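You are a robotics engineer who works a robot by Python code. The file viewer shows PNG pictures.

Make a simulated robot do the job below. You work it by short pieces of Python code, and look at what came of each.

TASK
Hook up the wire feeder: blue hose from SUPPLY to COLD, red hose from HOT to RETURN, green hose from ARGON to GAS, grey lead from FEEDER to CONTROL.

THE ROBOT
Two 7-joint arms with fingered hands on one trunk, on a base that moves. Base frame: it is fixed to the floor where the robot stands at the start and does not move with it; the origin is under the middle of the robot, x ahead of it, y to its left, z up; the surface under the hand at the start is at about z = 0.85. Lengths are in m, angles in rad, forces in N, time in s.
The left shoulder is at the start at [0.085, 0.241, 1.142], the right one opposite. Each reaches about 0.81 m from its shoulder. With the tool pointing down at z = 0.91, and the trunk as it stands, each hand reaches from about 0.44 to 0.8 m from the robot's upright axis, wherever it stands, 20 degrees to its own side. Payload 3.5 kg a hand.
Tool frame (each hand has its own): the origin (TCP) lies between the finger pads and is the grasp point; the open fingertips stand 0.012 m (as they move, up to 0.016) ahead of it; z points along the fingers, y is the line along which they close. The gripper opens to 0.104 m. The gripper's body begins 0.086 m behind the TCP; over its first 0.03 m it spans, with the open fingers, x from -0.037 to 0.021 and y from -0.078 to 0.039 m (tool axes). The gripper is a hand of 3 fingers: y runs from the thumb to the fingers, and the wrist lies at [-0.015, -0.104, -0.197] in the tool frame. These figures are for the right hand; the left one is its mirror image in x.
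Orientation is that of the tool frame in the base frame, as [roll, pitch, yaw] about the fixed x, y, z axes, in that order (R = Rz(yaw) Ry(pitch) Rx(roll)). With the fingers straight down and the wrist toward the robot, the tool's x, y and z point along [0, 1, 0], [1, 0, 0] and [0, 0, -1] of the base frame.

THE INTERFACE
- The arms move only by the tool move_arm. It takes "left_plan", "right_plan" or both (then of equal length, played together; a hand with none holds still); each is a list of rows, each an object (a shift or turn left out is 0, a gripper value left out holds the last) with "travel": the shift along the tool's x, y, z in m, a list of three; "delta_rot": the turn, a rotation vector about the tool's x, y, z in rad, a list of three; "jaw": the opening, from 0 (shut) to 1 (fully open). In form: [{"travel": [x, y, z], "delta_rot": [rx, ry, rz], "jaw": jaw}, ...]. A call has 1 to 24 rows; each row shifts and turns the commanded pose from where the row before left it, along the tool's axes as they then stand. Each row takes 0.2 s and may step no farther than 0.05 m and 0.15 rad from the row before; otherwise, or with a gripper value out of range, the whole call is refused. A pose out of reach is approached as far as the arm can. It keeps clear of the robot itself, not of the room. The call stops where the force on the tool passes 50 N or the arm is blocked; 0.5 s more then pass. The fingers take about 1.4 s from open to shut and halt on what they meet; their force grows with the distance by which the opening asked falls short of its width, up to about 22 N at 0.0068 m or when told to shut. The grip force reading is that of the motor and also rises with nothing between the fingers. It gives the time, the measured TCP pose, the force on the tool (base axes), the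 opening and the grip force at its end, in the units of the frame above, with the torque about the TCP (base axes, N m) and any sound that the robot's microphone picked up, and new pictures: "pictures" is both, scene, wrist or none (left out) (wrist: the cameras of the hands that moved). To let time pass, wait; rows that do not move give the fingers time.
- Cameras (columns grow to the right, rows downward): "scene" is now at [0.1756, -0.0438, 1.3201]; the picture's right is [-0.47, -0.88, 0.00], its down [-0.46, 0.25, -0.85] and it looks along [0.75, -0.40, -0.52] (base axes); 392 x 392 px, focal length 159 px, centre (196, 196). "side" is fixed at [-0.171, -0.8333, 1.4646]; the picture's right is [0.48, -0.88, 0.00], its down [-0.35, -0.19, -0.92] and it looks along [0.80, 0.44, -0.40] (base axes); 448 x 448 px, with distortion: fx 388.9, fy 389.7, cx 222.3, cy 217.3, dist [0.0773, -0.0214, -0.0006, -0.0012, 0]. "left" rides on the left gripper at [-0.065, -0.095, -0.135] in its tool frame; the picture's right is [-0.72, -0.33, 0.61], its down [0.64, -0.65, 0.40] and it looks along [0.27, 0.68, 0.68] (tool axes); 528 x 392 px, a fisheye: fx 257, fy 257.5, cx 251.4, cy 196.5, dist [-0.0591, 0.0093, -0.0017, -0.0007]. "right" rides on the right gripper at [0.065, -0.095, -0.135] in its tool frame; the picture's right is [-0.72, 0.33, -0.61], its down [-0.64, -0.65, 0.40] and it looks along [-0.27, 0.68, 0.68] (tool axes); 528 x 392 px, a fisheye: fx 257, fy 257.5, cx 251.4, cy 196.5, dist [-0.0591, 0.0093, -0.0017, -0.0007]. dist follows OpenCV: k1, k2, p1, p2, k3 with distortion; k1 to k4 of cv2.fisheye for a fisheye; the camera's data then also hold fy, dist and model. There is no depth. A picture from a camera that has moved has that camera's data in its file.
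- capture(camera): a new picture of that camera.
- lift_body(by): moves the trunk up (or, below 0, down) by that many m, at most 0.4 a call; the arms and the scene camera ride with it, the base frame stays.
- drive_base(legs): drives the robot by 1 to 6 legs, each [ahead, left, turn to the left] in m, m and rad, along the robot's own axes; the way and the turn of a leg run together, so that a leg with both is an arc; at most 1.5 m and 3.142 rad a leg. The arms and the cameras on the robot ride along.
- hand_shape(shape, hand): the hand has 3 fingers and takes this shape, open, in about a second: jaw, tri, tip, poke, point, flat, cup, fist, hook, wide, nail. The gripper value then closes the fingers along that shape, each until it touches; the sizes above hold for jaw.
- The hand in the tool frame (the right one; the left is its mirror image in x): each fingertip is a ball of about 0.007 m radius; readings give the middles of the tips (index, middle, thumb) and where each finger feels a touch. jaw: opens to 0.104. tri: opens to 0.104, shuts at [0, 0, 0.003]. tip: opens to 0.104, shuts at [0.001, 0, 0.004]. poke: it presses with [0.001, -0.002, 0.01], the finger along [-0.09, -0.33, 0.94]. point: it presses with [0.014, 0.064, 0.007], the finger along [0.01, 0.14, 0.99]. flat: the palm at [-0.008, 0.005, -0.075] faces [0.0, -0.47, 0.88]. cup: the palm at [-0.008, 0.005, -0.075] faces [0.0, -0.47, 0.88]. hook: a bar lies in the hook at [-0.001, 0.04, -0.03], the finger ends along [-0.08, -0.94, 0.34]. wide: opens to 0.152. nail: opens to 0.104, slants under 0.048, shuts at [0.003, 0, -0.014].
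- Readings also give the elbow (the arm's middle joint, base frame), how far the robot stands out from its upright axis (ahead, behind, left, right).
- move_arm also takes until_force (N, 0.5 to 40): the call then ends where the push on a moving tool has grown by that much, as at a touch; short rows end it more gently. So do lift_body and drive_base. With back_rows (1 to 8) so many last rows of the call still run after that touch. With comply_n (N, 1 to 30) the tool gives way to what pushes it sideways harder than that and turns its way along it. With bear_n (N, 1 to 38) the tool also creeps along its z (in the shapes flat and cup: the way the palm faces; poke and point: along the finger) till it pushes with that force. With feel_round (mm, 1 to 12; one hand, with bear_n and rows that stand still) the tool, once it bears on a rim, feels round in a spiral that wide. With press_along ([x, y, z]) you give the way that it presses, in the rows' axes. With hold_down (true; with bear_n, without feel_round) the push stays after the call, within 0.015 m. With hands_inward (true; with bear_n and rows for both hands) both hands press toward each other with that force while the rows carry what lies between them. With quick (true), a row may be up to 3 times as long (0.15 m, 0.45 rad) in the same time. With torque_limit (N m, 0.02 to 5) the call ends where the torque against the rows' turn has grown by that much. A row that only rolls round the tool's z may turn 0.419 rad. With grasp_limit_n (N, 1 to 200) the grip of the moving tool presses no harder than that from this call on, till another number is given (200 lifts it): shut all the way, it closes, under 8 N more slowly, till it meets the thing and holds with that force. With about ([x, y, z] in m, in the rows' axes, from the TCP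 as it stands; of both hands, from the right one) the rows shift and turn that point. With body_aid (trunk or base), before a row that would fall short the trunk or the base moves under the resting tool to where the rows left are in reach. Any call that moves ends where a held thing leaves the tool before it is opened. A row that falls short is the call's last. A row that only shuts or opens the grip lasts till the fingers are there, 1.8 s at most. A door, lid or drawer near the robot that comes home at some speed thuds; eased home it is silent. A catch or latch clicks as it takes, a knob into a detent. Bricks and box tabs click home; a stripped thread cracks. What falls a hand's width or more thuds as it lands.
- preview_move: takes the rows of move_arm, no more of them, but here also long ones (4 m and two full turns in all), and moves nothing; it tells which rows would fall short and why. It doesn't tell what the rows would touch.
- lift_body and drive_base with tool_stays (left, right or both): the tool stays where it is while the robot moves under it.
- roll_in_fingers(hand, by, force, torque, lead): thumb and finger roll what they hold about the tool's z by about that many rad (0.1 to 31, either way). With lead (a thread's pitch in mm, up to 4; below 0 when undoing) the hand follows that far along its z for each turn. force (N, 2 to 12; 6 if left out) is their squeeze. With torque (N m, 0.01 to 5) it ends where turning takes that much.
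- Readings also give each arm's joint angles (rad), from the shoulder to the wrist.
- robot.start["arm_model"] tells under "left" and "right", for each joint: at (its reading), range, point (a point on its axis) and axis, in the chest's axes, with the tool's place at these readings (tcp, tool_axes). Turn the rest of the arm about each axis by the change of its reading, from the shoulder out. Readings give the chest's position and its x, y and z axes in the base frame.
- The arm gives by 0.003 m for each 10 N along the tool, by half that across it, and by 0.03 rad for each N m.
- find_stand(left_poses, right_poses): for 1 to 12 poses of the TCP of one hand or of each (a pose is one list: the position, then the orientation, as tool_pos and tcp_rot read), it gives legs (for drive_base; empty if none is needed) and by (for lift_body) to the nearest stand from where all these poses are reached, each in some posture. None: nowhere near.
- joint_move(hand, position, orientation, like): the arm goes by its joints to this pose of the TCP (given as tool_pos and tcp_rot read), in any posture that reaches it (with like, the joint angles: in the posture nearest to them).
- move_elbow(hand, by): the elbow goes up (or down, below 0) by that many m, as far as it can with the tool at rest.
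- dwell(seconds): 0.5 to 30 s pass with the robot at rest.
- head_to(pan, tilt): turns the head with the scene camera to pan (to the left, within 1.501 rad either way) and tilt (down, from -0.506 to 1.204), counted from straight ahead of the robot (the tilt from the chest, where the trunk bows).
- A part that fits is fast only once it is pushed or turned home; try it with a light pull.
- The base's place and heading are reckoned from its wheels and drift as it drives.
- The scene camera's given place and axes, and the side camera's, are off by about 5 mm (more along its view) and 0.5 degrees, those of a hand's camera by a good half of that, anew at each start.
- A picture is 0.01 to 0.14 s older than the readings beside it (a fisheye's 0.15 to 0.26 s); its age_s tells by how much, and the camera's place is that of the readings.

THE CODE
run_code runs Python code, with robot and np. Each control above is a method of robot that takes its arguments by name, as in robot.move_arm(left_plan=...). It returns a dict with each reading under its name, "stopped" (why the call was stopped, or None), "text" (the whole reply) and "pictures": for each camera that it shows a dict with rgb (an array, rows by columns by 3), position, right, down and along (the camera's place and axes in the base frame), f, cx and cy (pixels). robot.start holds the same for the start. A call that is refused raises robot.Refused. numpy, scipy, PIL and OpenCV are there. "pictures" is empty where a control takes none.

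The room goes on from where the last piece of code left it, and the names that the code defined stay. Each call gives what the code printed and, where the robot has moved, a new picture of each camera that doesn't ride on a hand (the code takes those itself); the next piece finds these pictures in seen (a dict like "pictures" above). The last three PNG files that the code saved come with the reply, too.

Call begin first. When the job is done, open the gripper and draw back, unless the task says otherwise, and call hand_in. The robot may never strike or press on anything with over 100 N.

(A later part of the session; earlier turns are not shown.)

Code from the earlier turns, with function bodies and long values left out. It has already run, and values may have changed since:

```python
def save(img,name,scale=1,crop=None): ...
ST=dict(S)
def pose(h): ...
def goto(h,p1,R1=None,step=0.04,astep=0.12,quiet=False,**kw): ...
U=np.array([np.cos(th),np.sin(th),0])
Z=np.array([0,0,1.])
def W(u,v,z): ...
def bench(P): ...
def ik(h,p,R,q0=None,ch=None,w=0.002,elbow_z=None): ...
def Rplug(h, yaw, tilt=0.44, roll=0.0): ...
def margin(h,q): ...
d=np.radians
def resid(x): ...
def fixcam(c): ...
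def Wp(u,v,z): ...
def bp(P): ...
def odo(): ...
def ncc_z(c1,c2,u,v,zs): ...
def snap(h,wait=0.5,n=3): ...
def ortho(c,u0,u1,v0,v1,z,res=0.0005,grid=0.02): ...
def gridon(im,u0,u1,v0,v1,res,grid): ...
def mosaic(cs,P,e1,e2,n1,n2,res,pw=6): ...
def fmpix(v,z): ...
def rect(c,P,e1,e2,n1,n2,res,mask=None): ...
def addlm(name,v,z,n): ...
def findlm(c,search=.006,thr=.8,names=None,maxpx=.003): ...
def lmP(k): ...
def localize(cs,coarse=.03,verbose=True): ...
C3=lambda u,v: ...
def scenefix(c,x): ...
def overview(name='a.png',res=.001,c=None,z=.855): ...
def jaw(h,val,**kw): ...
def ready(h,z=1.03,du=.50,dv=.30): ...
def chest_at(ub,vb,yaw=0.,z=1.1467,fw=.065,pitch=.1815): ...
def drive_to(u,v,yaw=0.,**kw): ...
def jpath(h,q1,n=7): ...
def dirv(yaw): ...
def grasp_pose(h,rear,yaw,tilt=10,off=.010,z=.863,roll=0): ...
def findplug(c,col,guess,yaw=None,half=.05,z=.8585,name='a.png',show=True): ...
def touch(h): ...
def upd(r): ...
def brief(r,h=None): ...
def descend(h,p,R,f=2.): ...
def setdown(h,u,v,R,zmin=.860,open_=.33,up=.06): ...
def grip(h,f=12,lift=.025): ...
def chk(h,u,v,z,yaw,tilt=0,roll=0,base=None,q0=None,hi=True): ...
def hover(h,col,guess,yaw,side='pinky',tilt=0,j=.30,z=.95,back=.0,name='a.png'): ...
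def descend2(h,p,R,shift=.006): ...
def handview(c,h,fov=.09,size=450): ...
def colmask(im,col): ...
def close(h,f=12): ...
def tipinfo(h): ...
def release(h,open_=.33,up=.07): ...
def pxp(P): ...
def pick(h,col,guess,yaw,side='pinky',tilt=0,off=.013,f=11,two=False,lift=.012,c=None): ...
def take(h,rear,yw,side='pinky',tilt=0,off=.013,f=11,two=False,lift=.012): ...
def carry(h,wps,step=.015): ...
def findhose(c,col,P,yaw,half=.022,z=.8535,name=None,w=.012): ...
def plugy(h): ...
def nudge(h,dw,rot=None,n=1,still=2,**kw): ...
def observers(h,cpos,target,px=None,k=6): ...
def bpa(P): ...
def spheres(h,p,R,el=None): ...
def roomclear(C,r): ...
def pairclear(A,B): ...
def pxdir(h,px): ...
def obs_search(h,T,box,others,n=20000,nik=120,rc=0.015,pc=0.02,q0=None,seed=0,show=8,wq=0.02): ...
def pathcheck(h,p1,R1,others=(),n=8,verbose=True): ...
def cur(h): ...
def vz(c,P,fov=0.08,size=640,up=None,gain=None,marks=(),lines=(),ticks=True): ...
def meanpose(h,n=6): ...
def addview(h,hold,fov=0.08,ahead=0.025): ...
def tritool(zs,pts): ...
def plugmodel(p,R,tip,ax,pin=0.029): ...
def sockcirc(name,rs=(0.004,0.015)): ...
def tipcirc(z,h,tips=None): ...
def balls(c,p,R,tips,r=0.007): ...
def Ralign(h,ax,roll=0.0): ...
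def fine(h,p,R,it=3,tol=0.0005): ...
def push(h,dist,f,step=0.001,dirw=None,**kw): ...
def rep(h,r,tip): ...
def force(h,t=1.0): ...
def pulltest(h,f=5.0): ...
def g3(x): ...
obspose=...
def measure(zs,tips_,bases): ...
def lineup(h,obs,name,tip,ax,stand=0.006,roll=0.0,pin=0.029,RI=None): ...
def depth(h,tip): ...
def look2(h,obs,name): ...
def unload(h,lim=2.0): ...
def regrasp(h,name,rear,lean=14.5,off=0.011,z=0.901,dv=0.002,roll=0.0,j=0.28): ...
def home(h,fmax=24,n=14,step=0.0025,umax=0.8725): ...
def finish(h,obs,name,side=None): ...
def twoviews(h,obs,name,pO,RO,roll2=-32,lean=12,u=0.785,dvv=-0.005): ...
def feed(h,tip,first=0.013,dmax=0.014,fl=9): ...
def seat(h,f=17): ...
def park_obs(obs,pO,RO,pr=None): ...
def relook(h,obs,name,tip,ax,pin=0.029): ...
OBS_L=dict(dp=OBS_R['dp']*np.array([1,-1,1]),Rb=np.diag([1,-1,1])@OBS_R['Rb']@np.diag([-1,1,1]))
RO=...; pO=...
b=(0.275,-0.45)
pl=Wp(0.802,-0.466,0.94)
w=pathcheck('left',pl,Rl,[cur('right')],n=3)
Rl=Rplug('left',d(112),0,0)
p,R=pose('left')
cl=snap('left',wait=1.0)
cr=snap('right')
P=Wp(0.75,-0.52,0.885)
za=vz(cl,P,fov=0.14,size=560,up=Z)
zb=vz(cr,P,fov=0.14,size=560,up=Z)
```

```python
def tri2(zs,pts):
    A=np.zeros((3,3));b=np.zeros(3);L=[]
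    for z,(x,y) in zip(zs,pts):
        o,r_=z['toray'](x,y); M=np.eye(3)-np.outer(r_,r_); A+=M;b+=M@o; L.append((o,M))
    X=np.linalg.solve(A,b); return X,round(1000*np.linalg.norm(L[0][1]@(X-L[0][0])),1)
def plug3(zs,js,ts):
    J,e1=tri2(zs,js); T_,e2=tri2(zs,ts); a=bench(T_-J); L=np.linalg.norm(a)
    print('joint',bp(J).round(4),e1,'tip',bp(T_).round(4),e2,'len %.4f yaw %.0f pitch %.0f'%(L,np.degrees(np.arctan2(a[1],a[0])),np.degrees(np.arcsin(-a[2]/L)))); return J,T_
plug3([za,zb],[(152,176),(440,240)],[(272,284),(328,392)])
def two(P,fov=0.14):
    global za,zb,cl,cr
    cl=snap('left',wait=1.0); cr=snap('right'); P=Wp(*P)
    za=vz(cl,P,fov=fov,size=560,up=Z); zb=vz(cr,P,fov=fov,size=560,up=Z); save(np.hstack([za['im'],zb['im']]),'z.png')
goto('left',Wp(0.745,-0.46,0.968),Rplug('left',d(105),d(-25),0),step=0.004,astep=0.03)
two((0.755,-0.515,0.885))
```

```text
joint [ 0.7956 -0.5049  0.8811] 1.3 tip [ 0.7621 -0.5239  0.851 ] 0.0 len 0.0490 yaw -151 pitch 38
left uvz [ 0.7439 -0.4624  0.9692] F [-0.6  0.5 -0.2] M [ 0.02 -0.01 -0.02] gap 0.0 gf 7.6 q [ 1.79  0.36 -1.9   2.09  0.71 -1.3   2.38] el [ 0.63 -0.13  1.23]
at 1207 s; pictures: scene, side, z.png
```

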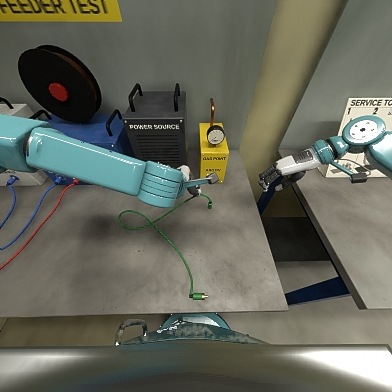

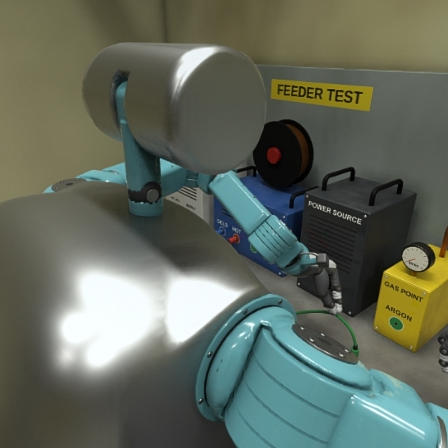

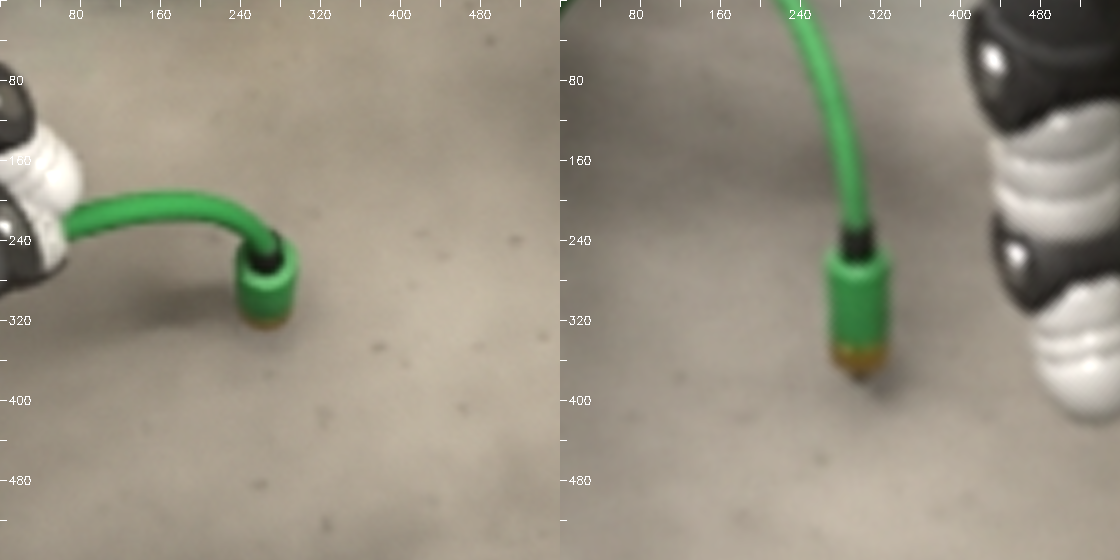

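```python
def Rhang(h,yaw,lean=13):
    hh=dirv(yaw); a=-Z; L=d(lean); z=hh*np.cos(L)+a*np.sin(L); ax_=a*np.cos(L)-hh*np.sin(L)
    x=-ax_ if h=='right' else ax_
    return np.stack([x,np.cross(z,x),z],1)
p,R=pose('left'); goto('left',p+Z*0.037,R,step=0.004)
two((0.755,-0.515,0.915),fov=0.12)
for yaw in (45,60,75,90,105):
    Rh=Rhang('right',yaw); P=Wp(0.757,-0.513,0.915)
    q,e,ea,el,wr=ik('right',P,Rh); A=spheres('right',P,Rh,el)
    print(yaw,q.round(2),'e %.3f m %.2f rc %.3f pc %.3f'%(e,margin('right',q),roomclear(*A),pairclear(A,cur('left'))),bp(el).round(2),bp(wr).round(2))
```

```text
left uvz [ 0.745  -0.4621  1.0062] F [ 0.9  0.2 -0.4] M [-0.04 -0.01 -0.03] gap 0.0 gf 8.2 q [ 1.88  0.38 -1.84  2.11  0.82 -1.32  2.34] el [ 0.63 -0.12  1.25] 
45 [-0.03  0.19 -0.56  2.04  2.37  0.62 -0.87] e 0.000 m 0.47 rc -0.004 pc 0.062 [ 0.31 -0.73  0.91] [ 0.54 -0.58  0.94]
60 [ 0.19  0.55 -0.74  2.03  2.59  0.53 -0.7 ] e 0.000 m 0.27 rc 0.030 pc 0.069 [ 0.37 -0.83  0.94] [ 0.57 -0.63  0.94]
75 [ 0.42  0.75 -0.92  1.94  2.71  0.27 -0.56] e 0.000 m 0.15 rc 0.030 pc 0.073 [ 0.42 -0.88  0.98] [ 0.61 -0.67  0.94]
90 [ 0.66  0.83 -1.09  1.78  2.73 -0.07 -0.46] e 0.000 m 0.13 rc 0.030 pc 0.075 [ 0.46 -0.89  1.02] [ 0.65 -0.71  0.94]
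105 [ 0.79  0.77 -1.12  1.55  2.6  -0.47 -0.32] e 0.000 m 0.26 rc 0.030 pc 0.073 [ 0.49 -0.88  1.03] [ 0.71 -0.73  0.94]
at 1211 s; pictures: scene, side, z.png
```

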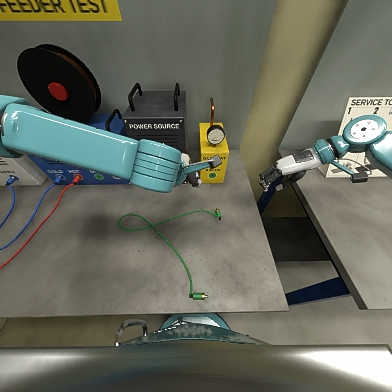

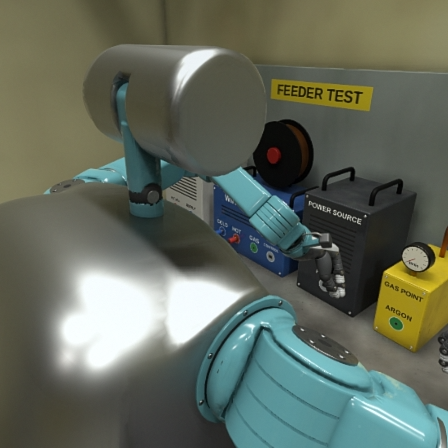

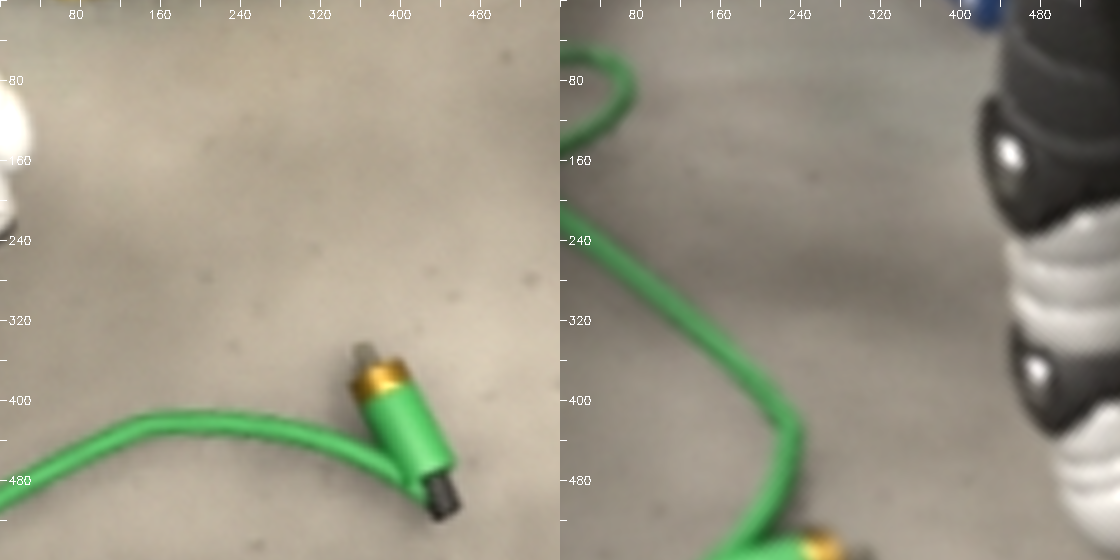

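```python
jaw('left',0.3,grasp_limit_n=11)
goto('left',Wp(0.70,-0.30,1.02),Rplug('left',d(90),0,0))
goto('right',Wp(0.76,-0.55,0.97),Rplug('right',0,0,0))
cr=snap('right'); save(ortho(cr,0.64,0.86,-0.64,-0.40,0.857,res=0.0005),'a.png'); overview('b.png');
```

```text
left uvz [ 0.7001 -0.2976  1.0198] F [-0.2  0.   0.8] M [-0.   -0.02  0.02] gap 0.0313 gf 0.1 q [ 2.13  0.78 -2.01  2.4   1.03 -1.31  1.73] el [ 0.56 -0.02  1.3 ] 
right uvz [ 0.7589 -0.5483  0.9704] F [-0.3 -0.4  0.4] M [-0.01  0.02 -0.01] gap 0.0313 gf 0.1 q [ 1.34  0.63 -1.18  1.61  1.7  -1.25 -0.72] el [ 0.58 -0.85  1.13]
at 1215 s; pictures: scene, side, a.png, b.png
```

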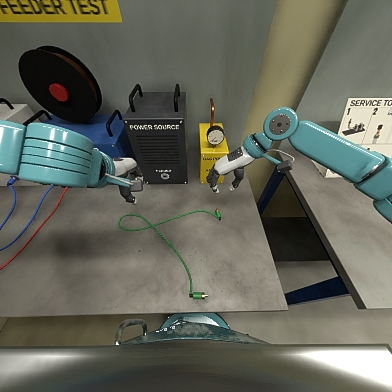

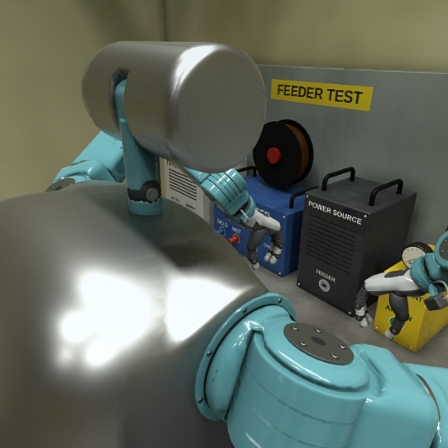

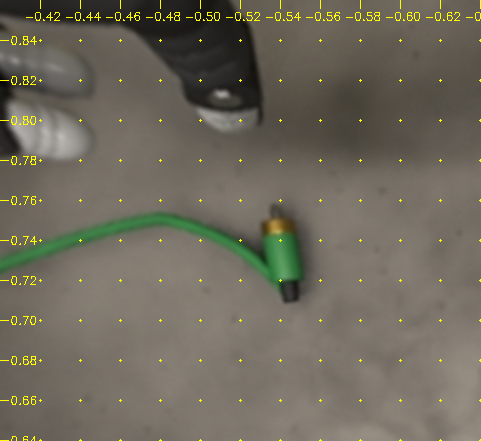

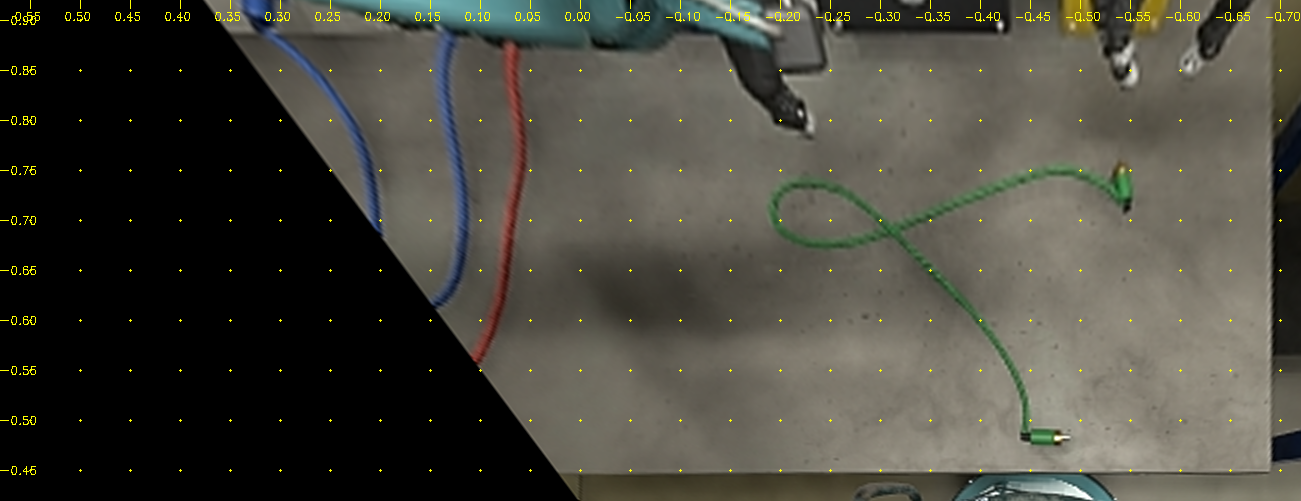

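```python
jaw('right',0.42)
R0=Rplug('right',d(-30),0,0)
goto('right',Wp(0.742,-0.545,0.90),R0,quiet=True)
cr=snap('right'); rear,yw=findplug(cr,'green',np.array([0.721,-0.544]),8,name='a.png')
off=np.array(rear)-np.array([0.7215,-0.5435]); print(off)
goto('right',Wp(0.742+off[0],-0.545+off[1],0.874),R0,step=0.008,quiet=True)
goto('right',Wp(0.742+off[0],-0.545+off[1],0.8645),R0,step=0.002,until_force=2)
goto('right',Wp(0.733+off[0],-0.564+off[1],0.8645),Rplug('right',d(-36),0,0),step=0.003,quiet=True)
goto('right',Wp(0.718+off[0],-0.576+off[1],0.8645),Rplug('right',d(-50),0,0),step=0.003,astep=0.04)
p,R=pose('right'); goto('right',p+R[:,1]*0.008,R,step=0.003,quiet=True); goto('right',p+R[:,1]*0.01+Z*0.06,R,step=0.015,quiet=True)
cr=snap('right'); rear,yw=findplug(cr,'green',np.array([0.718,-0.553]),-45,name='b.png')
```

```text
green rear [ 0.7215 -0.5427] yaw 7.1 score 1.20
[0.     0.0008]
right uvz [ 0.7416 -0.5441  0.8626] F [ 0.3 -0.7  0.5] M [ 0.01 -0.02  0.02] gap 0.0427 gf 0.1 q [ 1.12  0.73 -1.32  1.84  1.12 -0.89  0.  ] el [ 0.54 -0.87  1.08] 
right uvz [ 0.718  -0.5753  0.8652] F [-0.9  0.3  0.3] M [ 0.01 -0.01  0.02] gap 0.0427 gf 0.0 q [ 0.99  0.83 -1.25  2.07  0.76 -1.02  0.53] el [ 0.51 -0.9   1.07] 
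green rear [ 0.7121 -0.5525] yaw -35.3 score 1.30
at 1227 s; pictures: scene, side, a.png, b.png
```

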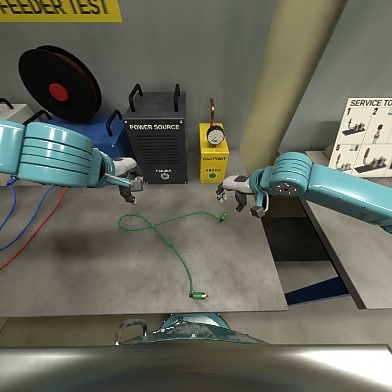

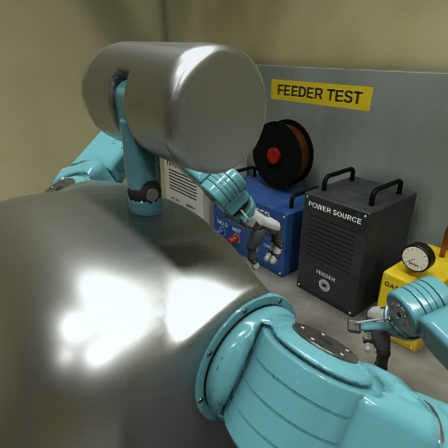

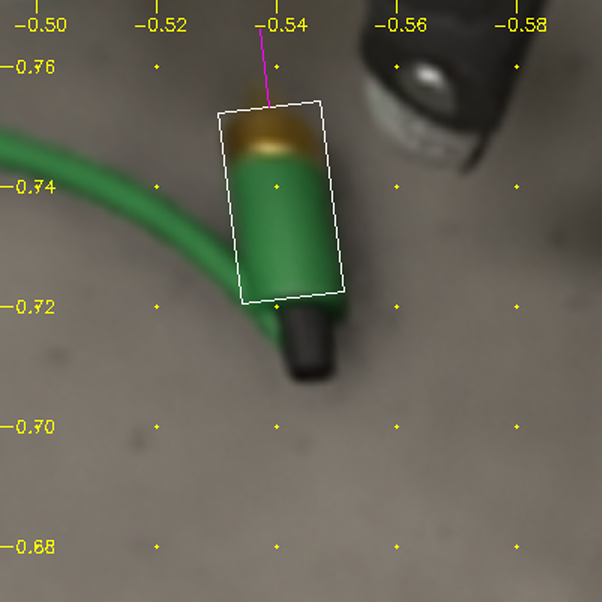

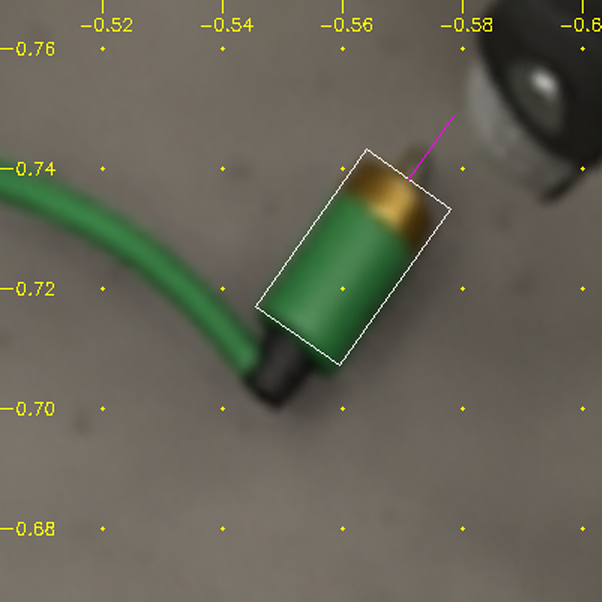

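```python
def swing(h,rear,yw,yw2,z=0.8645):
    """push the nose round the tail with the finger side of the open hand"""
    s=1 if h=='right' else -1
    J=Wp(rear[0],rear[1],z)-dirv(yw)*0.010
    def P(y,lat): return J+dirv(y)*0.030-dirv(y+90*s)*lat
    R0=Rplug(h,d(yw-12*s),0,0)
    goto(h,P(yw,0.004)+Z*0.03,R0,quiet=True); goto(h,P(yw,0.004)+Z*0.009,R0,step=0.008,quiet=True)
    goto(h,P(yw,0.004),R0,step=0.002,until_force=2,quiet=True)
    for y in np.linspace(yw,yw2,4)[1:]:
        goto(h,P(y,0.014),Rplug(h,d(y),0,0),step=0.003,astep=0.04,quiet=True)
    p,R=pose(h); goto(h,p+R[:,1]*0.008,R,step=0.003,quiet=True); goto(h,p+R[:,1]*0.01+Z*0.06,R,step=0.015,quiet=True)
swing('right',rear,yw,-68)
cr=snap('right'); rear,yw=findplug(cr,'green',np.array([0.705,-0.557]),-60,name='b.png')
```

```text
green rear [ 0.7034 -0.5549] yaw -53.9 score 1.30
at 1237 s; pictures: scene, side, b.png
```

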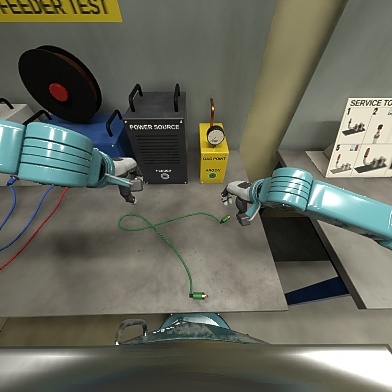

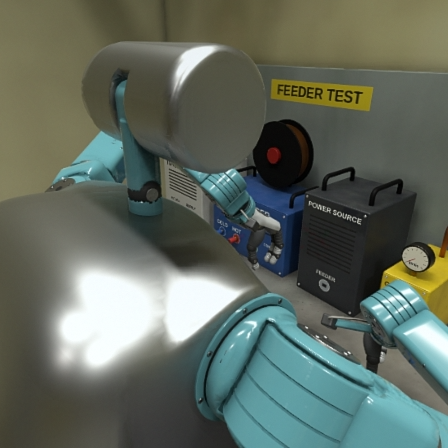

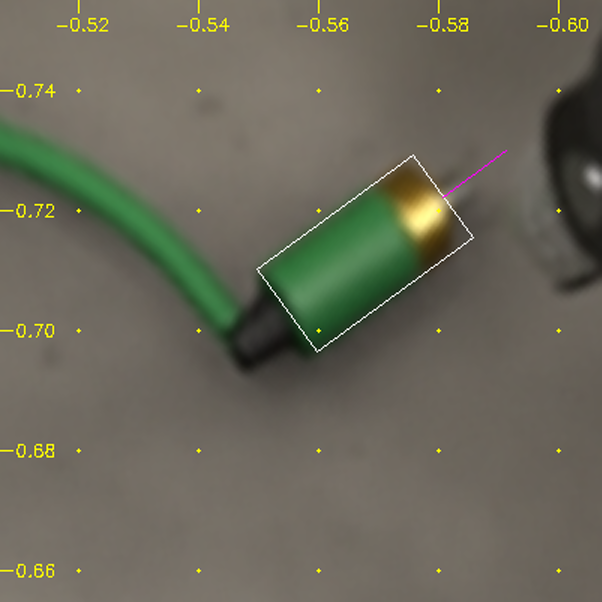

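```python
jaw('right',0.29)
def vpick(h,rear,yw,off=0.009,f=11,tilt=0,roll=0):
    Rg=Rplug(h,d(yw),d(tilt),d(roll)); P=Wp(rear[0],rear[1],0.8615)+dirv(yw)*off+Rg[:,1]*0.001
    goto(h,P+Z*0.03,Rg,quiet=True); goto(h,P+Z*0.008,Rg,step=0.008,quiet=True); goto(h,P+Z*0.008,Rg,quiet=True)
    goto(h,P-Z*0.005,Rg,step=0.0015,until_force=3)
    print('want',bp(P).round(4))
    upd(robot.move_arm(**{h+'_plan':[{},{},{}]},bear_n=3))
    r=robot.move_arm(**{h+'_plan':[{'jaw':0.0},{},{},{}]},bear_n=3,grasp_limit_n=f); upd(r); brief(r,h)
    for i in range(5):
        if ST[h+'_grip_force']>0.85*f: break
        upd(robot.dwell(seconds=0.5))
    p,R=pose(h); goto(h,p+Z*0.012,R,step=0.004); tipinfo(h)
vpick('right',rear,yw)
cr=snap('right'); p,R=cr['ttool']; save(vz(cr,p,fov=0.06,size=480,up=-R[:,0])['im'],'z.png')
```

```text
right uvz [ 0.7108 -0.5612  0.8635] F [-0.3  0.4 -0.3] M [-0.    0.03 -0.02] gap 0.0297 gf 0.1 q [ 0.95  0.79 -1.23  2.1   0.65 -1.1   0.65] el [ 0.51 -0.88  1.06] [None, None, [0.0043, -0.0262, 0.0123]]
STOPPED stopped in row 7 (right hand): the force on the tool changed by as much as was asked; the commanded pose now l
want [ 0.7095 -0.5615  0.8615]
right uvz [ 0.7113 -0.5612  0.8635] F [-0.3 -0.8  2.3] M [-0.03  0.05  0.02] gap 0.0095 gf 11.1 q [ 0.95  0.79 -1.23  2.1   0.65 -1.1   0.65] el [ 0.51 -0.89  1.05] [[0.0079, 0.0064, 0.0036], [-0.0089, 0.0072, 0.0039], [0.0017, -0.0106, 0.0045]]
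right uvz [ 0.711  -0.5612  0.8743] F [0.6 0.4 0.1] M [-0.02 -0.02  0.  ] gap 0.0095 gf 11.4 q [ 0.97  0.79 -1.22  2.12  0.68 -1.12  0.65] el [ 0.51 -0.89  1.06] [[0.0081, 0.0059, 0.0045], [-0.0093, 0.007, 0.004], [-0.0003, -0.0091, 0.0035]]
  tips [[0.0085, 0.0113, 0.0041], [-0.0092, 0.0121, 0.0046], [0.0, -0.014, 0.0031]]
at 1247 s; pictures: scene, side, z.png
```

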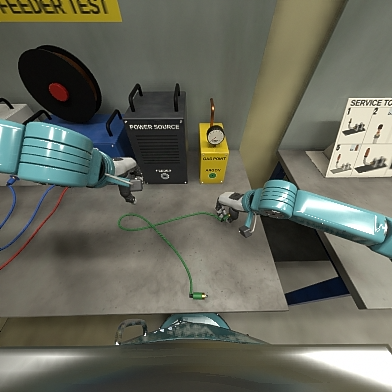

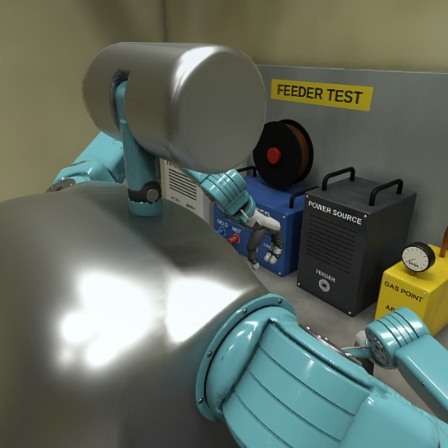

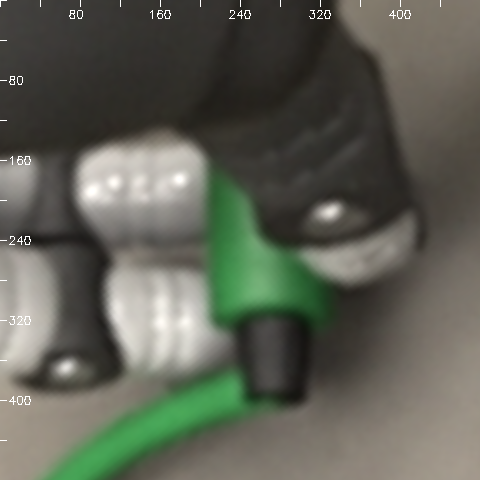

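```python
carry('right',[(0.74,-0.55,0.882,-25,10),(0.77,-0.54,0.884,0,25)])
Rt=Rplug('right',0,d(46),0); P=Wp(0.78,-0.535,0.879)
print(pathcheck('right',P,Rt,[cur('left')],n=2))
goto('right',P,Rt,step=0.01,astep=0.06)
def tailpress(h,grip=5,f=6,back=11):
    p,R=pose(h)
    r=robot.move_arm(**{h+'_plan':[{'jaw':0.0},{}]},grasp_limit_n=grip); upd(r); brief(r,h)
    r=goto(h,p-Z*0.014,R,step=0.001,until_force=2)
    p,R=pose(h)
    r=robot.move_arm(**{h+'_plan':[{}]*8},bear_n=f,press_along=[float(x) for x in R.T@(-Z)]); upd(r); brief(r,h); print(r['stopped'])
    r=robot.move_arm(**{h+'_plan':[{'jaw':0.0},{},{}]},grasp_limit_n=back); upd(r); brief(r,h)
    p,R=pose(h); goto(h,p+Z*0.01,R,step=0.003); tipinfo(h)
tailpress('right')
cr=snap('right'); p,R=cr['ttool']; save(vz(cr,p,fov=0.06,size=480,up=-R[:,0])['im'],'z.png')
```

```text
right uvz [ 0.7391 -0.5485  0.8805] F [-0.6 -0.8 -0.2] M [ 0.01 -0.04 -0.02] gap 0.0095 gf 10.7 q [ 1.12  0.76 -1.31  1.96  0.97 -0.95 -0.  ] el [ 0.54 -0.88  1.08] [[0.0082, 0.0058, 0.0041], [-0.0085, 0.0064, 0.0039], [0.0001, -0.0091, 0.003]]
right uvz [ 0.7701 -0.5407  0.8838] F [-0.5  0.1  0.2] M [-0.    0.01 -0.01] gap 0.0095 gf 10.6 q [ 1.21  0.75 -1.4   1.86  1.16 -0.74 -0.63] el [ 0.55 -0.88  1.1 ] [[0.0078, 0.0069, 0.0047], [-0.0094, 0.0067, 0.0043], [0.0002, -0.0095, 0.0032]]
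0.50 [ 0.775 -0.538  0.881] e 0.000 m 0.57 rc 0.015 pc 0.177 [ 1.09  0.77 -1.36  1.94  0.84 -0.68 -0.53] [ 0.53 -0.88  1.08]
1.00 [ 0.78  -0.535  0.879] e 0.000 m 0.53 rc 0.013 pc 0.178 [ 0.94  0.77 -1.28  1.99  0.52 -0.64 -0.47] [ 0.51 -0.88  1.05]
0.012916024888622979
right uvz [ 0.7802 -0.5361  0.8798] F [ 0.2 -0.7  0.3] M [0.05 0.   0.02] gap 0.0095 gf 11.0 q [ 0.97  0.78 -1.32  1.99  0.5  -0.62 -0.44] el [ 0.51 -0.88  1.06] [[0.0077, 0.0064, 0.0041], [-0.0086, 0.0062, 0.0034], [-0.0007, -0.0095, 0.0031]]
right uvz [ 0.7802 -0.5364  0.8794] F [-0.3 -0.1 -0.1] M [ 0.02  0.01 -0.03] gap 0.0101 gf 5.5 q [ 0.97  0.78 -1.32  1.99  0.5  -0.62 -0.44] el [ 0.51 -0.88  1.06] [[0.0083, 0.0053, 0.0041], [-0.0087, 0.0066, 0.0036], [-0.0001, -0.0087, 0.0026]]
right uvz [ 0.7794 -0.5359  0.8702] F [0.3 0.2 1.3] M [-0.01 -0.   -0.05] gap 0.0089 gf 4.6 q [ 0.95  0.77 -1.32  1.97  0.49 -0.61 -0.44] el [ 0.51 -0.88  1.05] [[0.0086, 0.0059, 0.0038], [-0.0091, 0.0072, 0.0044], [0.0001, -0.0092, 0.0026]]
STOPPED stopped in row 10 (right hand): the force on the tool changed by as much as was asked; the commanded pose now 
right uvz [ 0.7805 -0.5361  0.8694] F [0.2 0.1 4.6] M [ 0.06  0.04 -0.02] gap 0.0089 gf 4.9 q [ 0.95  0.77 -1.32  1.97  0.48 -0.6  -0.44] el [ 0.51 -0.88  1.05] [[0.0097, 0.0056, 0.0038], [-0.0085, 0.007, 0.0041], [-0.0014, -0.0099, 0.0023]]
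None
right uvz [ 0.7811 -0.5351  0.8688] F [-0.  -0.   5.1] M [-0.    0.03  0.  ] gap 0.0097 gf 11.4 q [ 0.95  0.77 -1.32  1.97  0.48 -0.6  -0.44] el [ 0.51 -0.88  1.05] [[0.0079, 0.0063, 0.0037], [-0.009, 0.0073, 0.0039], [-0.0015, -0.0095, 0.0024]]
right uvz [ 0.7815 -0.5357  0.8765] F [-0.1  0.7 -0.6] M [ 0.01 -0.01 -0.01] gap 0.0095 gf 10.8 q [ 0.97  0.78 -1.32  1.98  0.5  -0.62 -0.44] el [ 0.51 -0.88  1.05] [[0.008, 0.0061, 0.0035], [-0.0096, 0.0073, 0.0044], [0.0, -0.0093, 0.004]]
  tips [[0.008, 0.0115, 0.0037], [-0.009, 0.0113, 0.0037], [-0.0001, -0.0143, 0.0025]]
at 1261 s; pictures: scene, side, z.png
```

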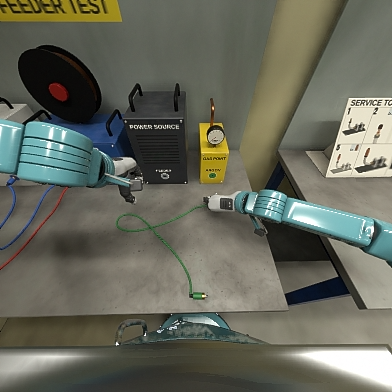

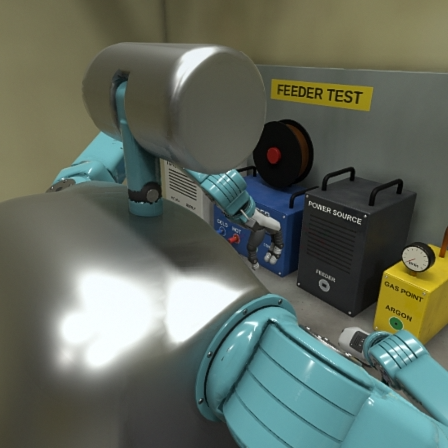

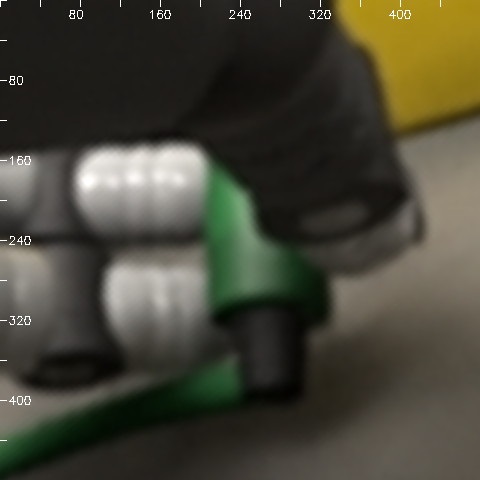

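```python
carry('right',[(0.79,-0.53,0.89,0,25)])
cl=snap('left'); cr=snap('right'); localize([cl,cr])
pO,RO=obspose('ARGON',OBS_L)
z1,z2=twoviews('right','left','ARGON',pO,RO,u=0.795)
```

```text
right uvz [ 0.7881 -0.5307  0.8901] F [-0.2 -0.6 -0.6] M [ 0.02 -0.01  0.  ] gap 0.0095 gf 10.7 q [ 1.24  0.7  -1.41  1.78  1.22 -0.75 -0.67] el [ 0.56 -0.87  1.1 ] [[0.0076, 0.0062, 0.0038], [-0.0083, 0.0068, 0.0039], [-0.0004, -0.0084, 0.0036]]
loc n 9 shift [0.0019 0.0008] dyaw -0.0006 med px 0.27 sd [0.0004 0.0003 0.0036]
loc n 14 shift [-0.0006 -0.0001] dyaw 0.0008 med px 0.16 sd [0.0003 0.0003 0.0034]
right uvz [ 0.7966 -0.5245  0.8998] F [-0.4 -0.3 -1. ] M [-0.01  0.03 -0.03] gap 0.0095 gf 10.6 q [ 1.32  0.59 -1.39  1.56  1.54 -0.91 -0.81] el [ 0.58 -0.84  1.11] [[0.0078, 0.0061, 0.0039], [-0.0096, 0.0062, 0.0042], [-0.0003, -0.0096, 0.0019]]
path 0.06698335097047318
left uvz [ 0.7197 -0.3999  1.0059] F [ 0.3 -0.6  0.1] M [0.01 0.   0.  ] gap 0.0313 gf 0.1 q [ 1.85  0.55 -1.78  1.68  1.91 -1.29  2.05] el [ 0.61 -0.08  1.25] 
left uvz [ 0.7519 -0.4294  0.9267] F [-0.3 -0.4 -0.3] M [0.02 0.03 0.  ] gap 0.0313 gf 0.2 q [ 1.71  0.39 -1.84  1.46  1.84 -1.18  1.96] el [ 0.63 -0.13  1.2 ] 
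loc n 6 shift [ 0.0006 -0.0003] dyaw -0.0061 med px 0.27 sd [0.0002 0.0002 0.0023]
loc n 9 shift [-0.0004 -0.0001] dyaw 0.0051 med px 0.14 sd [0.0001 0.0002 0.0017]
right uvz [ 0.7945 -0.5252  0.9346] F [ 0.6  0.1 -0.7] M [-0.04  0.01  0.03] gap 0.0095 gf 10.5 q [ 1.    0.69 -1.02  1.5   2.1  -0.81 -1.38] el [ 0.53 -0.86  1.06] [[0.0079, 0.0061, 0.0038], [-0.0092, 0.0081, 0.0037], [-0.0001, -0.0086, 0.0026]]
at 1274 s; pictures: scene, side, z.png
```

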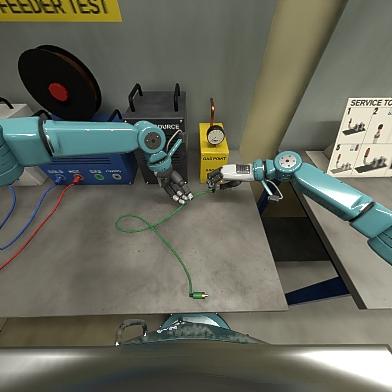

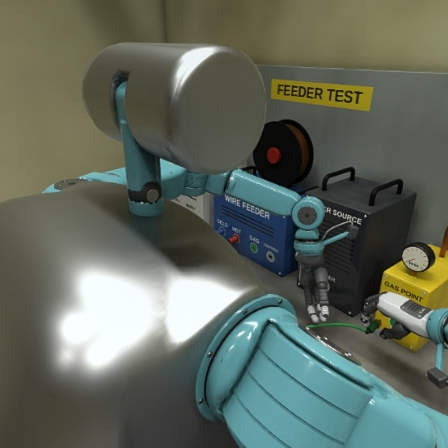

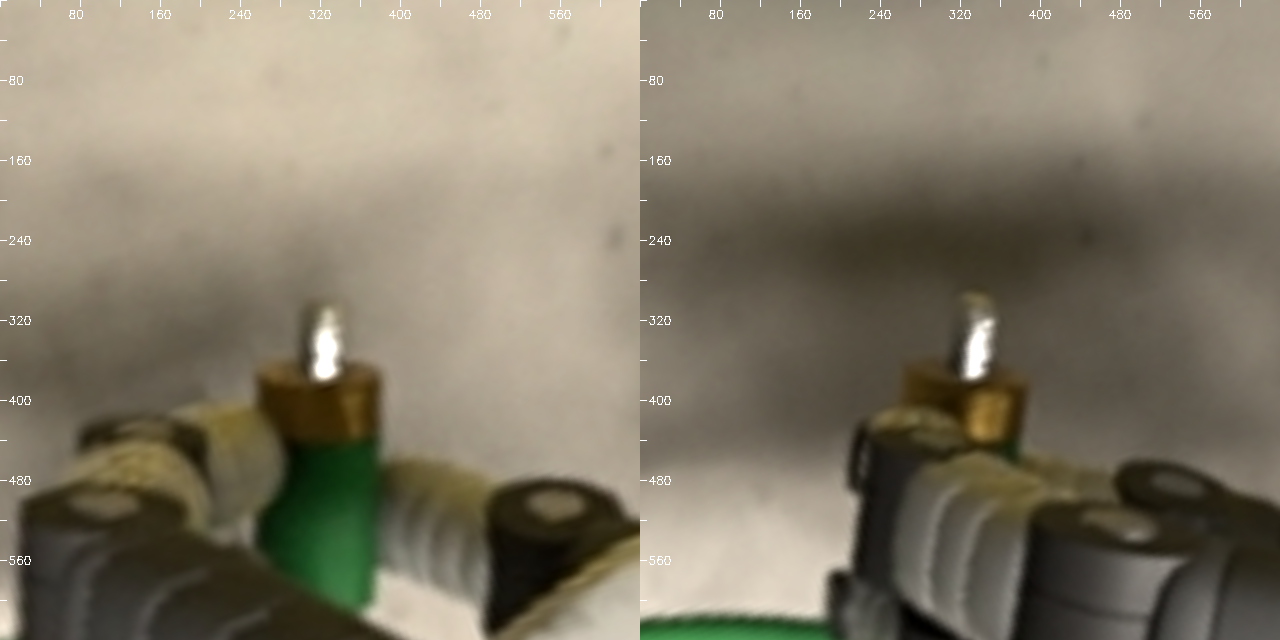

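```python
tip,ax0=measure([z1,z2],[(324,298),(337,291)],[(320,373),(326,372)])
def axis2(zs,pts,slopes):
    ns=[]
    for z,(x,y),s in zip(zs,pts,slopes):
        o,r1=z['toray'](x,y); o,r2=z['toray'](x+100*s,y-100); n=np.cross(r1,r2); ns.append(z['tp'][1].T@n)
    a=np.cross(*ns); a/=np.linalg.norm(a)
    if a@(zs[0]['tp'][1].T@U)<0: a=-a
    print('axis yaw/pitch',np.degrees(np.arcsin(a[1:])).round(1)); return a
ax=axis2([z1,z2],[(320,373),(326,372)],[0.035,0.135])
print('axis z at x=0',tip-ax*tip[0]/ax[0])
```

```text
tip [-0.0287  0.0009  0.006 ] [np.float64(0.44), np.float64(0.44)] base [-0.0189  0.0006  0.0056] [np.float64(0.06), np.float64(0.06)] len 0.0098 yaw/pitch [1.7 2.5]
axis yaw/pitch [2.8 2.4]
axis z at x=0 [ 0.     -0.0005  0.0048]
at 1274 s; pictures: none, as the robot has not moved
```

```python
goto('left',pO+W(-0.04,0.03,0.09),RO,quiet=True)
carry('right',[(0.80,-0.54,0.885,0,5)])
for uu,vv,yy in [(0.60,-0.40,40),(0.62,-0.385,42),(0.62,-0.25,30)]:
    chk('left',uu,vv,0.863,yy,0,0,base=(0.27,-0.45))
pl=Wp(0.62,-0.36,0.97); Rl=Rplug('left',d(42),0,0)
w=pathcheck('left',pl,Rl,[cur('right')],n=5)
if w>0.02:
    goto('left',pl,Rl)
    cl=snap('left'); save(ortho(cl,0.44,0.80,-0.6,-0.15,0.8535,res=0.0006),'a.png')
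overview('b.png');
```

```text
right uvz [ 0.8023 -0.5396  0.8842] F [ 0.6  0.1 -0.3] M [-0.03 -0.01 -0.05] gap 0.0095 gf 10.3 q [ 1.32  0.55 -1.38  1.39  1.69 -1.   -0.94] el [ 0.59 -0.83  1.11] [[0.009, 0.0053, 0.0048], [-0.0089, 0.0078, 0.004], [-0.0022, -0.0091, 0.0033]]
left (0.6, -0.4, 0.863, 40) base (0.27, -0.45) q [ 0.31  0.54 -0.94  2.11  0.39 -1.14  0.21] err 0.000 0.000 marg 0.40 el [ 0.4  -0.07  1.03]
left (0.62, -0.385, 0.863, 42) base (0.27, -0.45) q [ 0.33  0.56 -0.91  2.08  0.43 -1.12  0.2 ] err 0.000 0.000 marg 0.44 el [ 0.4  -0.07  1.03]
left (0.62, -0.25, 0.863, 30) base (0.27, -0.45) q [ 0.28  0.99 -0.77  2.04  1.03 -0.82 -0.32] err 0.000 0.000 marg 0.47 el [0.38 0.03 1.11]
0.20 [ 0.692 -0.392  1.004] e 0.000 m 0.62 rc 0.101 pc 0.107 [ 1.9   0.6  -1.8   1.89  1.74 -1.23  1.87] [ 0.6  -0.06  1.26]
0.40 [ 0.674 -0.384  0.995] e 0.000 m 0.46 rc 0.117 pc 0.104 [ 1.92  0.64 -1.82  2.06  1.55 -1.17  1.69] [ 0.59 -0.05  1.26]
0.60 [ 0.656 -0.376  0.987] e 0.000 m 0.29 rc 0.114 pc 0.105 [ 1.93  0.7  -1.86  2.22  1.34 -1.1   1.51] [ 0.59 -0.04  1.26]
0.80 [ 0.638 -0.368  0.978] e 0.000 m 0.13 rc 0.109 pc 0.114 [ 1.93  0.76 -1.91  2.38  1.11 -1.02  1.32] [ 0.57 -0.02  1.25]
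1.00 [ 0.62 -0.36  0.97] e 0.004 m 0.02 rc 0.103 pc 0.134 [ 1.9   0.84 -1.97  2.49  0.89 -0.92  1.07] [ 0.56 -0.    1.24]
left uvz [ 0.6207 -0.3603  0.9688] F [ 0.1 -0.1 -0.5] M [-0.02 -0.03 -0.01] gap 0.0313 gf 0.1 q [ 1.91  0.85 -1.98  2.51  0.87 -0.92  1.08] el [ 0.55 -0.    1.24]
at 1282 s; pictures: scene, side, a.png, b.png
```

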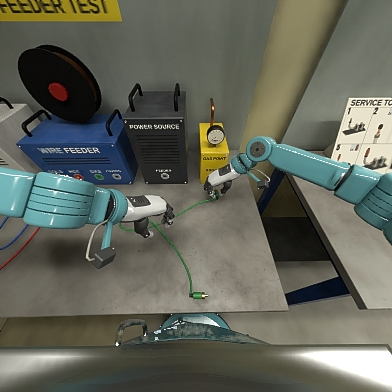

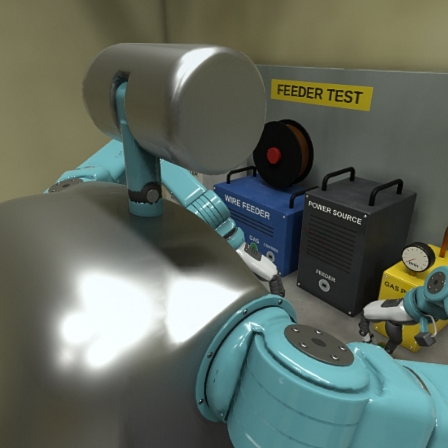

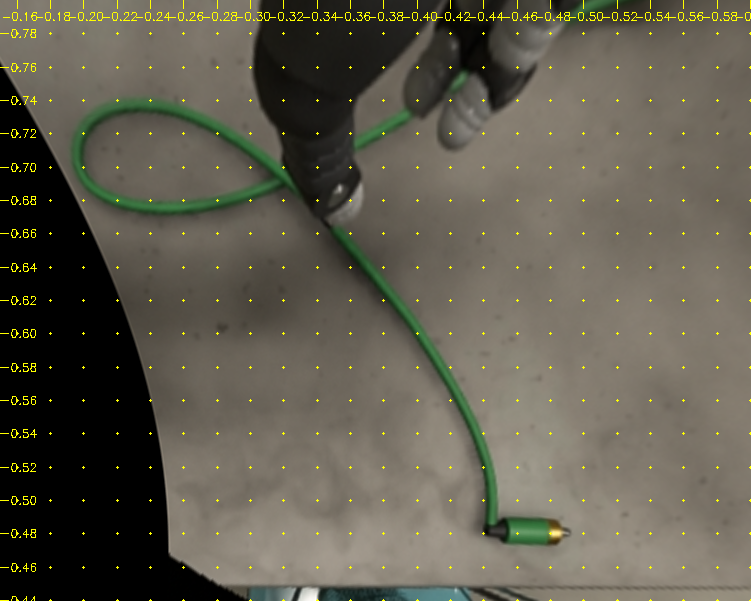

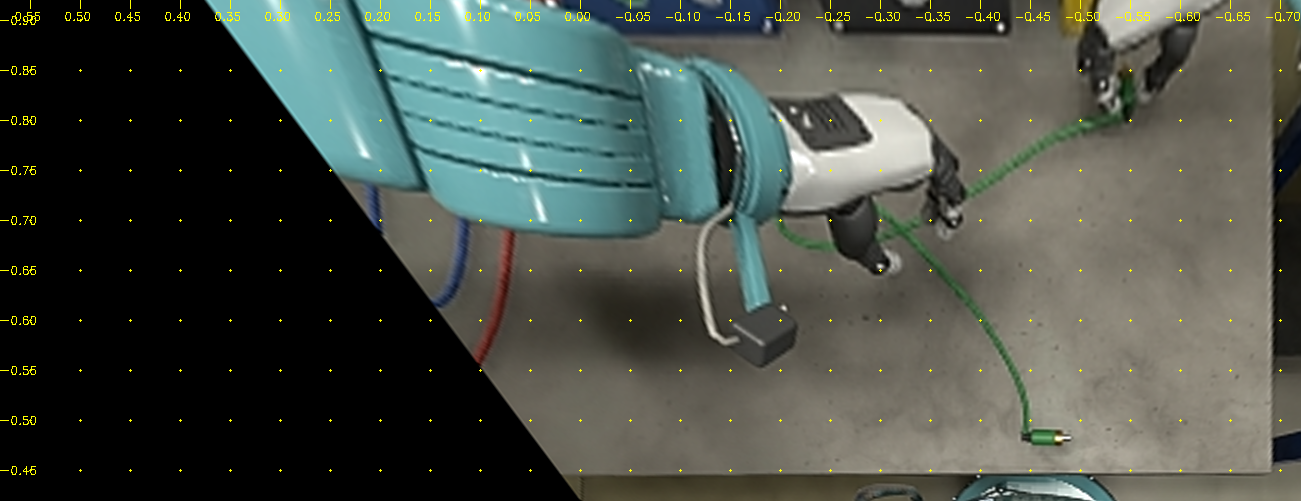

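```python
P,yy=findhose(cl,'green',np.array([0.60,-0.40]),33)
jaw('left',0.22)
Rl=Rplug('left',d(yy),0,0)
descend('left',Wp(P[0],P[1],0.8625),Rl)
close('left',6)
p,R=pose('left'); goto('left',p+Z*0.004,R,step=0.002,quiet=True)
goto('left',Wp(0.685,-0.385,0.868),Rplug('left',d(yy+15),0,0),step=0.008)
release('left',0.3,0.10)
goto('left',Wp(0.70,-0.25,1.02),Rplug('left',d(60),0,0))
overview('b.png');
```

```text
hose at [ 0.6007 -0.401 ] yaw 34.3 width 0.0074 curv 3.1 cover 1.00
left uvz [ 0.6002 -0.4013  0.8616] F [-0.2  0.1  0.2] M [0.02 0.03 0.03] gap 0.022 gf 0.0 q [ 1.57  0.65 -2.07  2.34  0.46 -0.88  1.15] el [ 0.59 -0.05  1.16] 
STOPPED stopped in row 8 (left hand): the force on the tool changed by as much as was asked; the commanded pose now li
left uvz [ 0.6007 -0.4031  0.8631] F [ 0.  -0.6  3.1] M [0.   0.02 0.  ] gap 0.0 gf 6.2 q [ 1.57  0.65 -2.07  2.35  0.46 -0.88  1.15] el [ 0.59 -0.05  1.16] 
left uvz [ 0.686  -0.3845  0.8704] F [-0.6 -0.4 -0.5] M [-0.02 -0.01  0.01] gap 0.0 gf 6.2 q [ 1.6   0.66 -2.    2.16  0.56 -0.88  1.22] el [ 0.59 -0.05  1.17] 
left uvz [ 0.6848 -0.3869  0.9703] F [-0.7  0.5 -0.4] M [-0.02 -0.02 -0.01] gap 0.0293 gf 0.1 q [ 1.87  0.69 -1.91  2.28  0.92 -0.96  1.13] el [ 0.59 -0.04  1.24] 
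left uvz [ 0.7059 -0.2501  1.0228] F [-0.4 -0.4  0.7] M [ 0.03 -0.02  0.01] gap 0.0293 gf 0.0 q [ 2.08  1.16 -1.96  2.33  1.22 -0.94  0.79] el [0.48 0.05 1.25]
at 1299 s; pictures: scene, side, b.png
```

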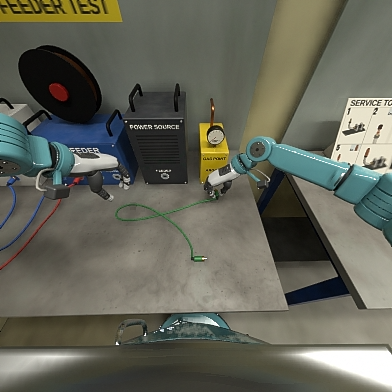

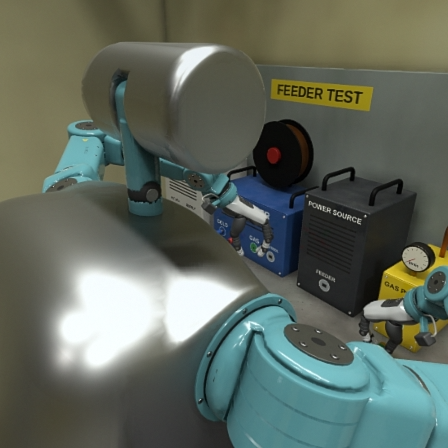

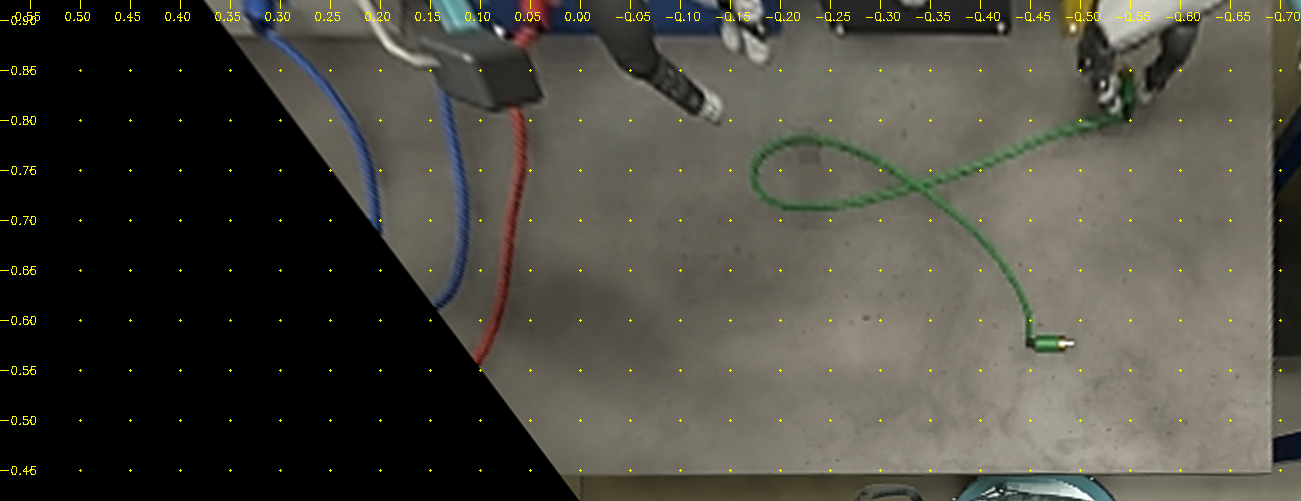

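```python
carry('right',[(0.78,-0.60,0.88,0,8),(0.77,-0.665,0.878,0,10)])
cr=snap('right'); im=ortho(cr,0.64,0.86,-0.74,-0.62,0.85,res=0.0003); save(im,'a.png'); overview('b.png');
p,R=cr['ttool']; print(bp(p))
```

```text
right uvz [ 0.7772 -0.5975  0.8785] F [-0.1 -0.2  0.1] M [-0.    0.01  0.01] gap 0.0095 gf 11.1 q [ 1.26  0.75 -1.36  1.57  1.69 -0.96 -0.99] el [ 0.55 -0.88  1.11] [[0.0074, 0.0061, 0.0036], [-0.0092, 0.0083, 0.0045], [-0.0006, -0.0092, 0.0035]]
right uvz [ 0.7713 -0.6677  0.8793] F [-0.2 -0.1  0.3] M [0.01 0.01 0.  ] gap 0.0095 gf 10.6 q [ 1.22  0.92 -1.32  1.6   1.78 -0.96 -1.17] el [ 0.52 -0.92  1.12] [[0.008, 0.0057, 0.0045], [-0.0091, 0.0075, 0.0034], [-0.0008, -0.0088, 0.0028]]
[ 0.7709 -0.6684  0.8788]
at 1303 s; pictures: scene, side, a.png, b.png
```

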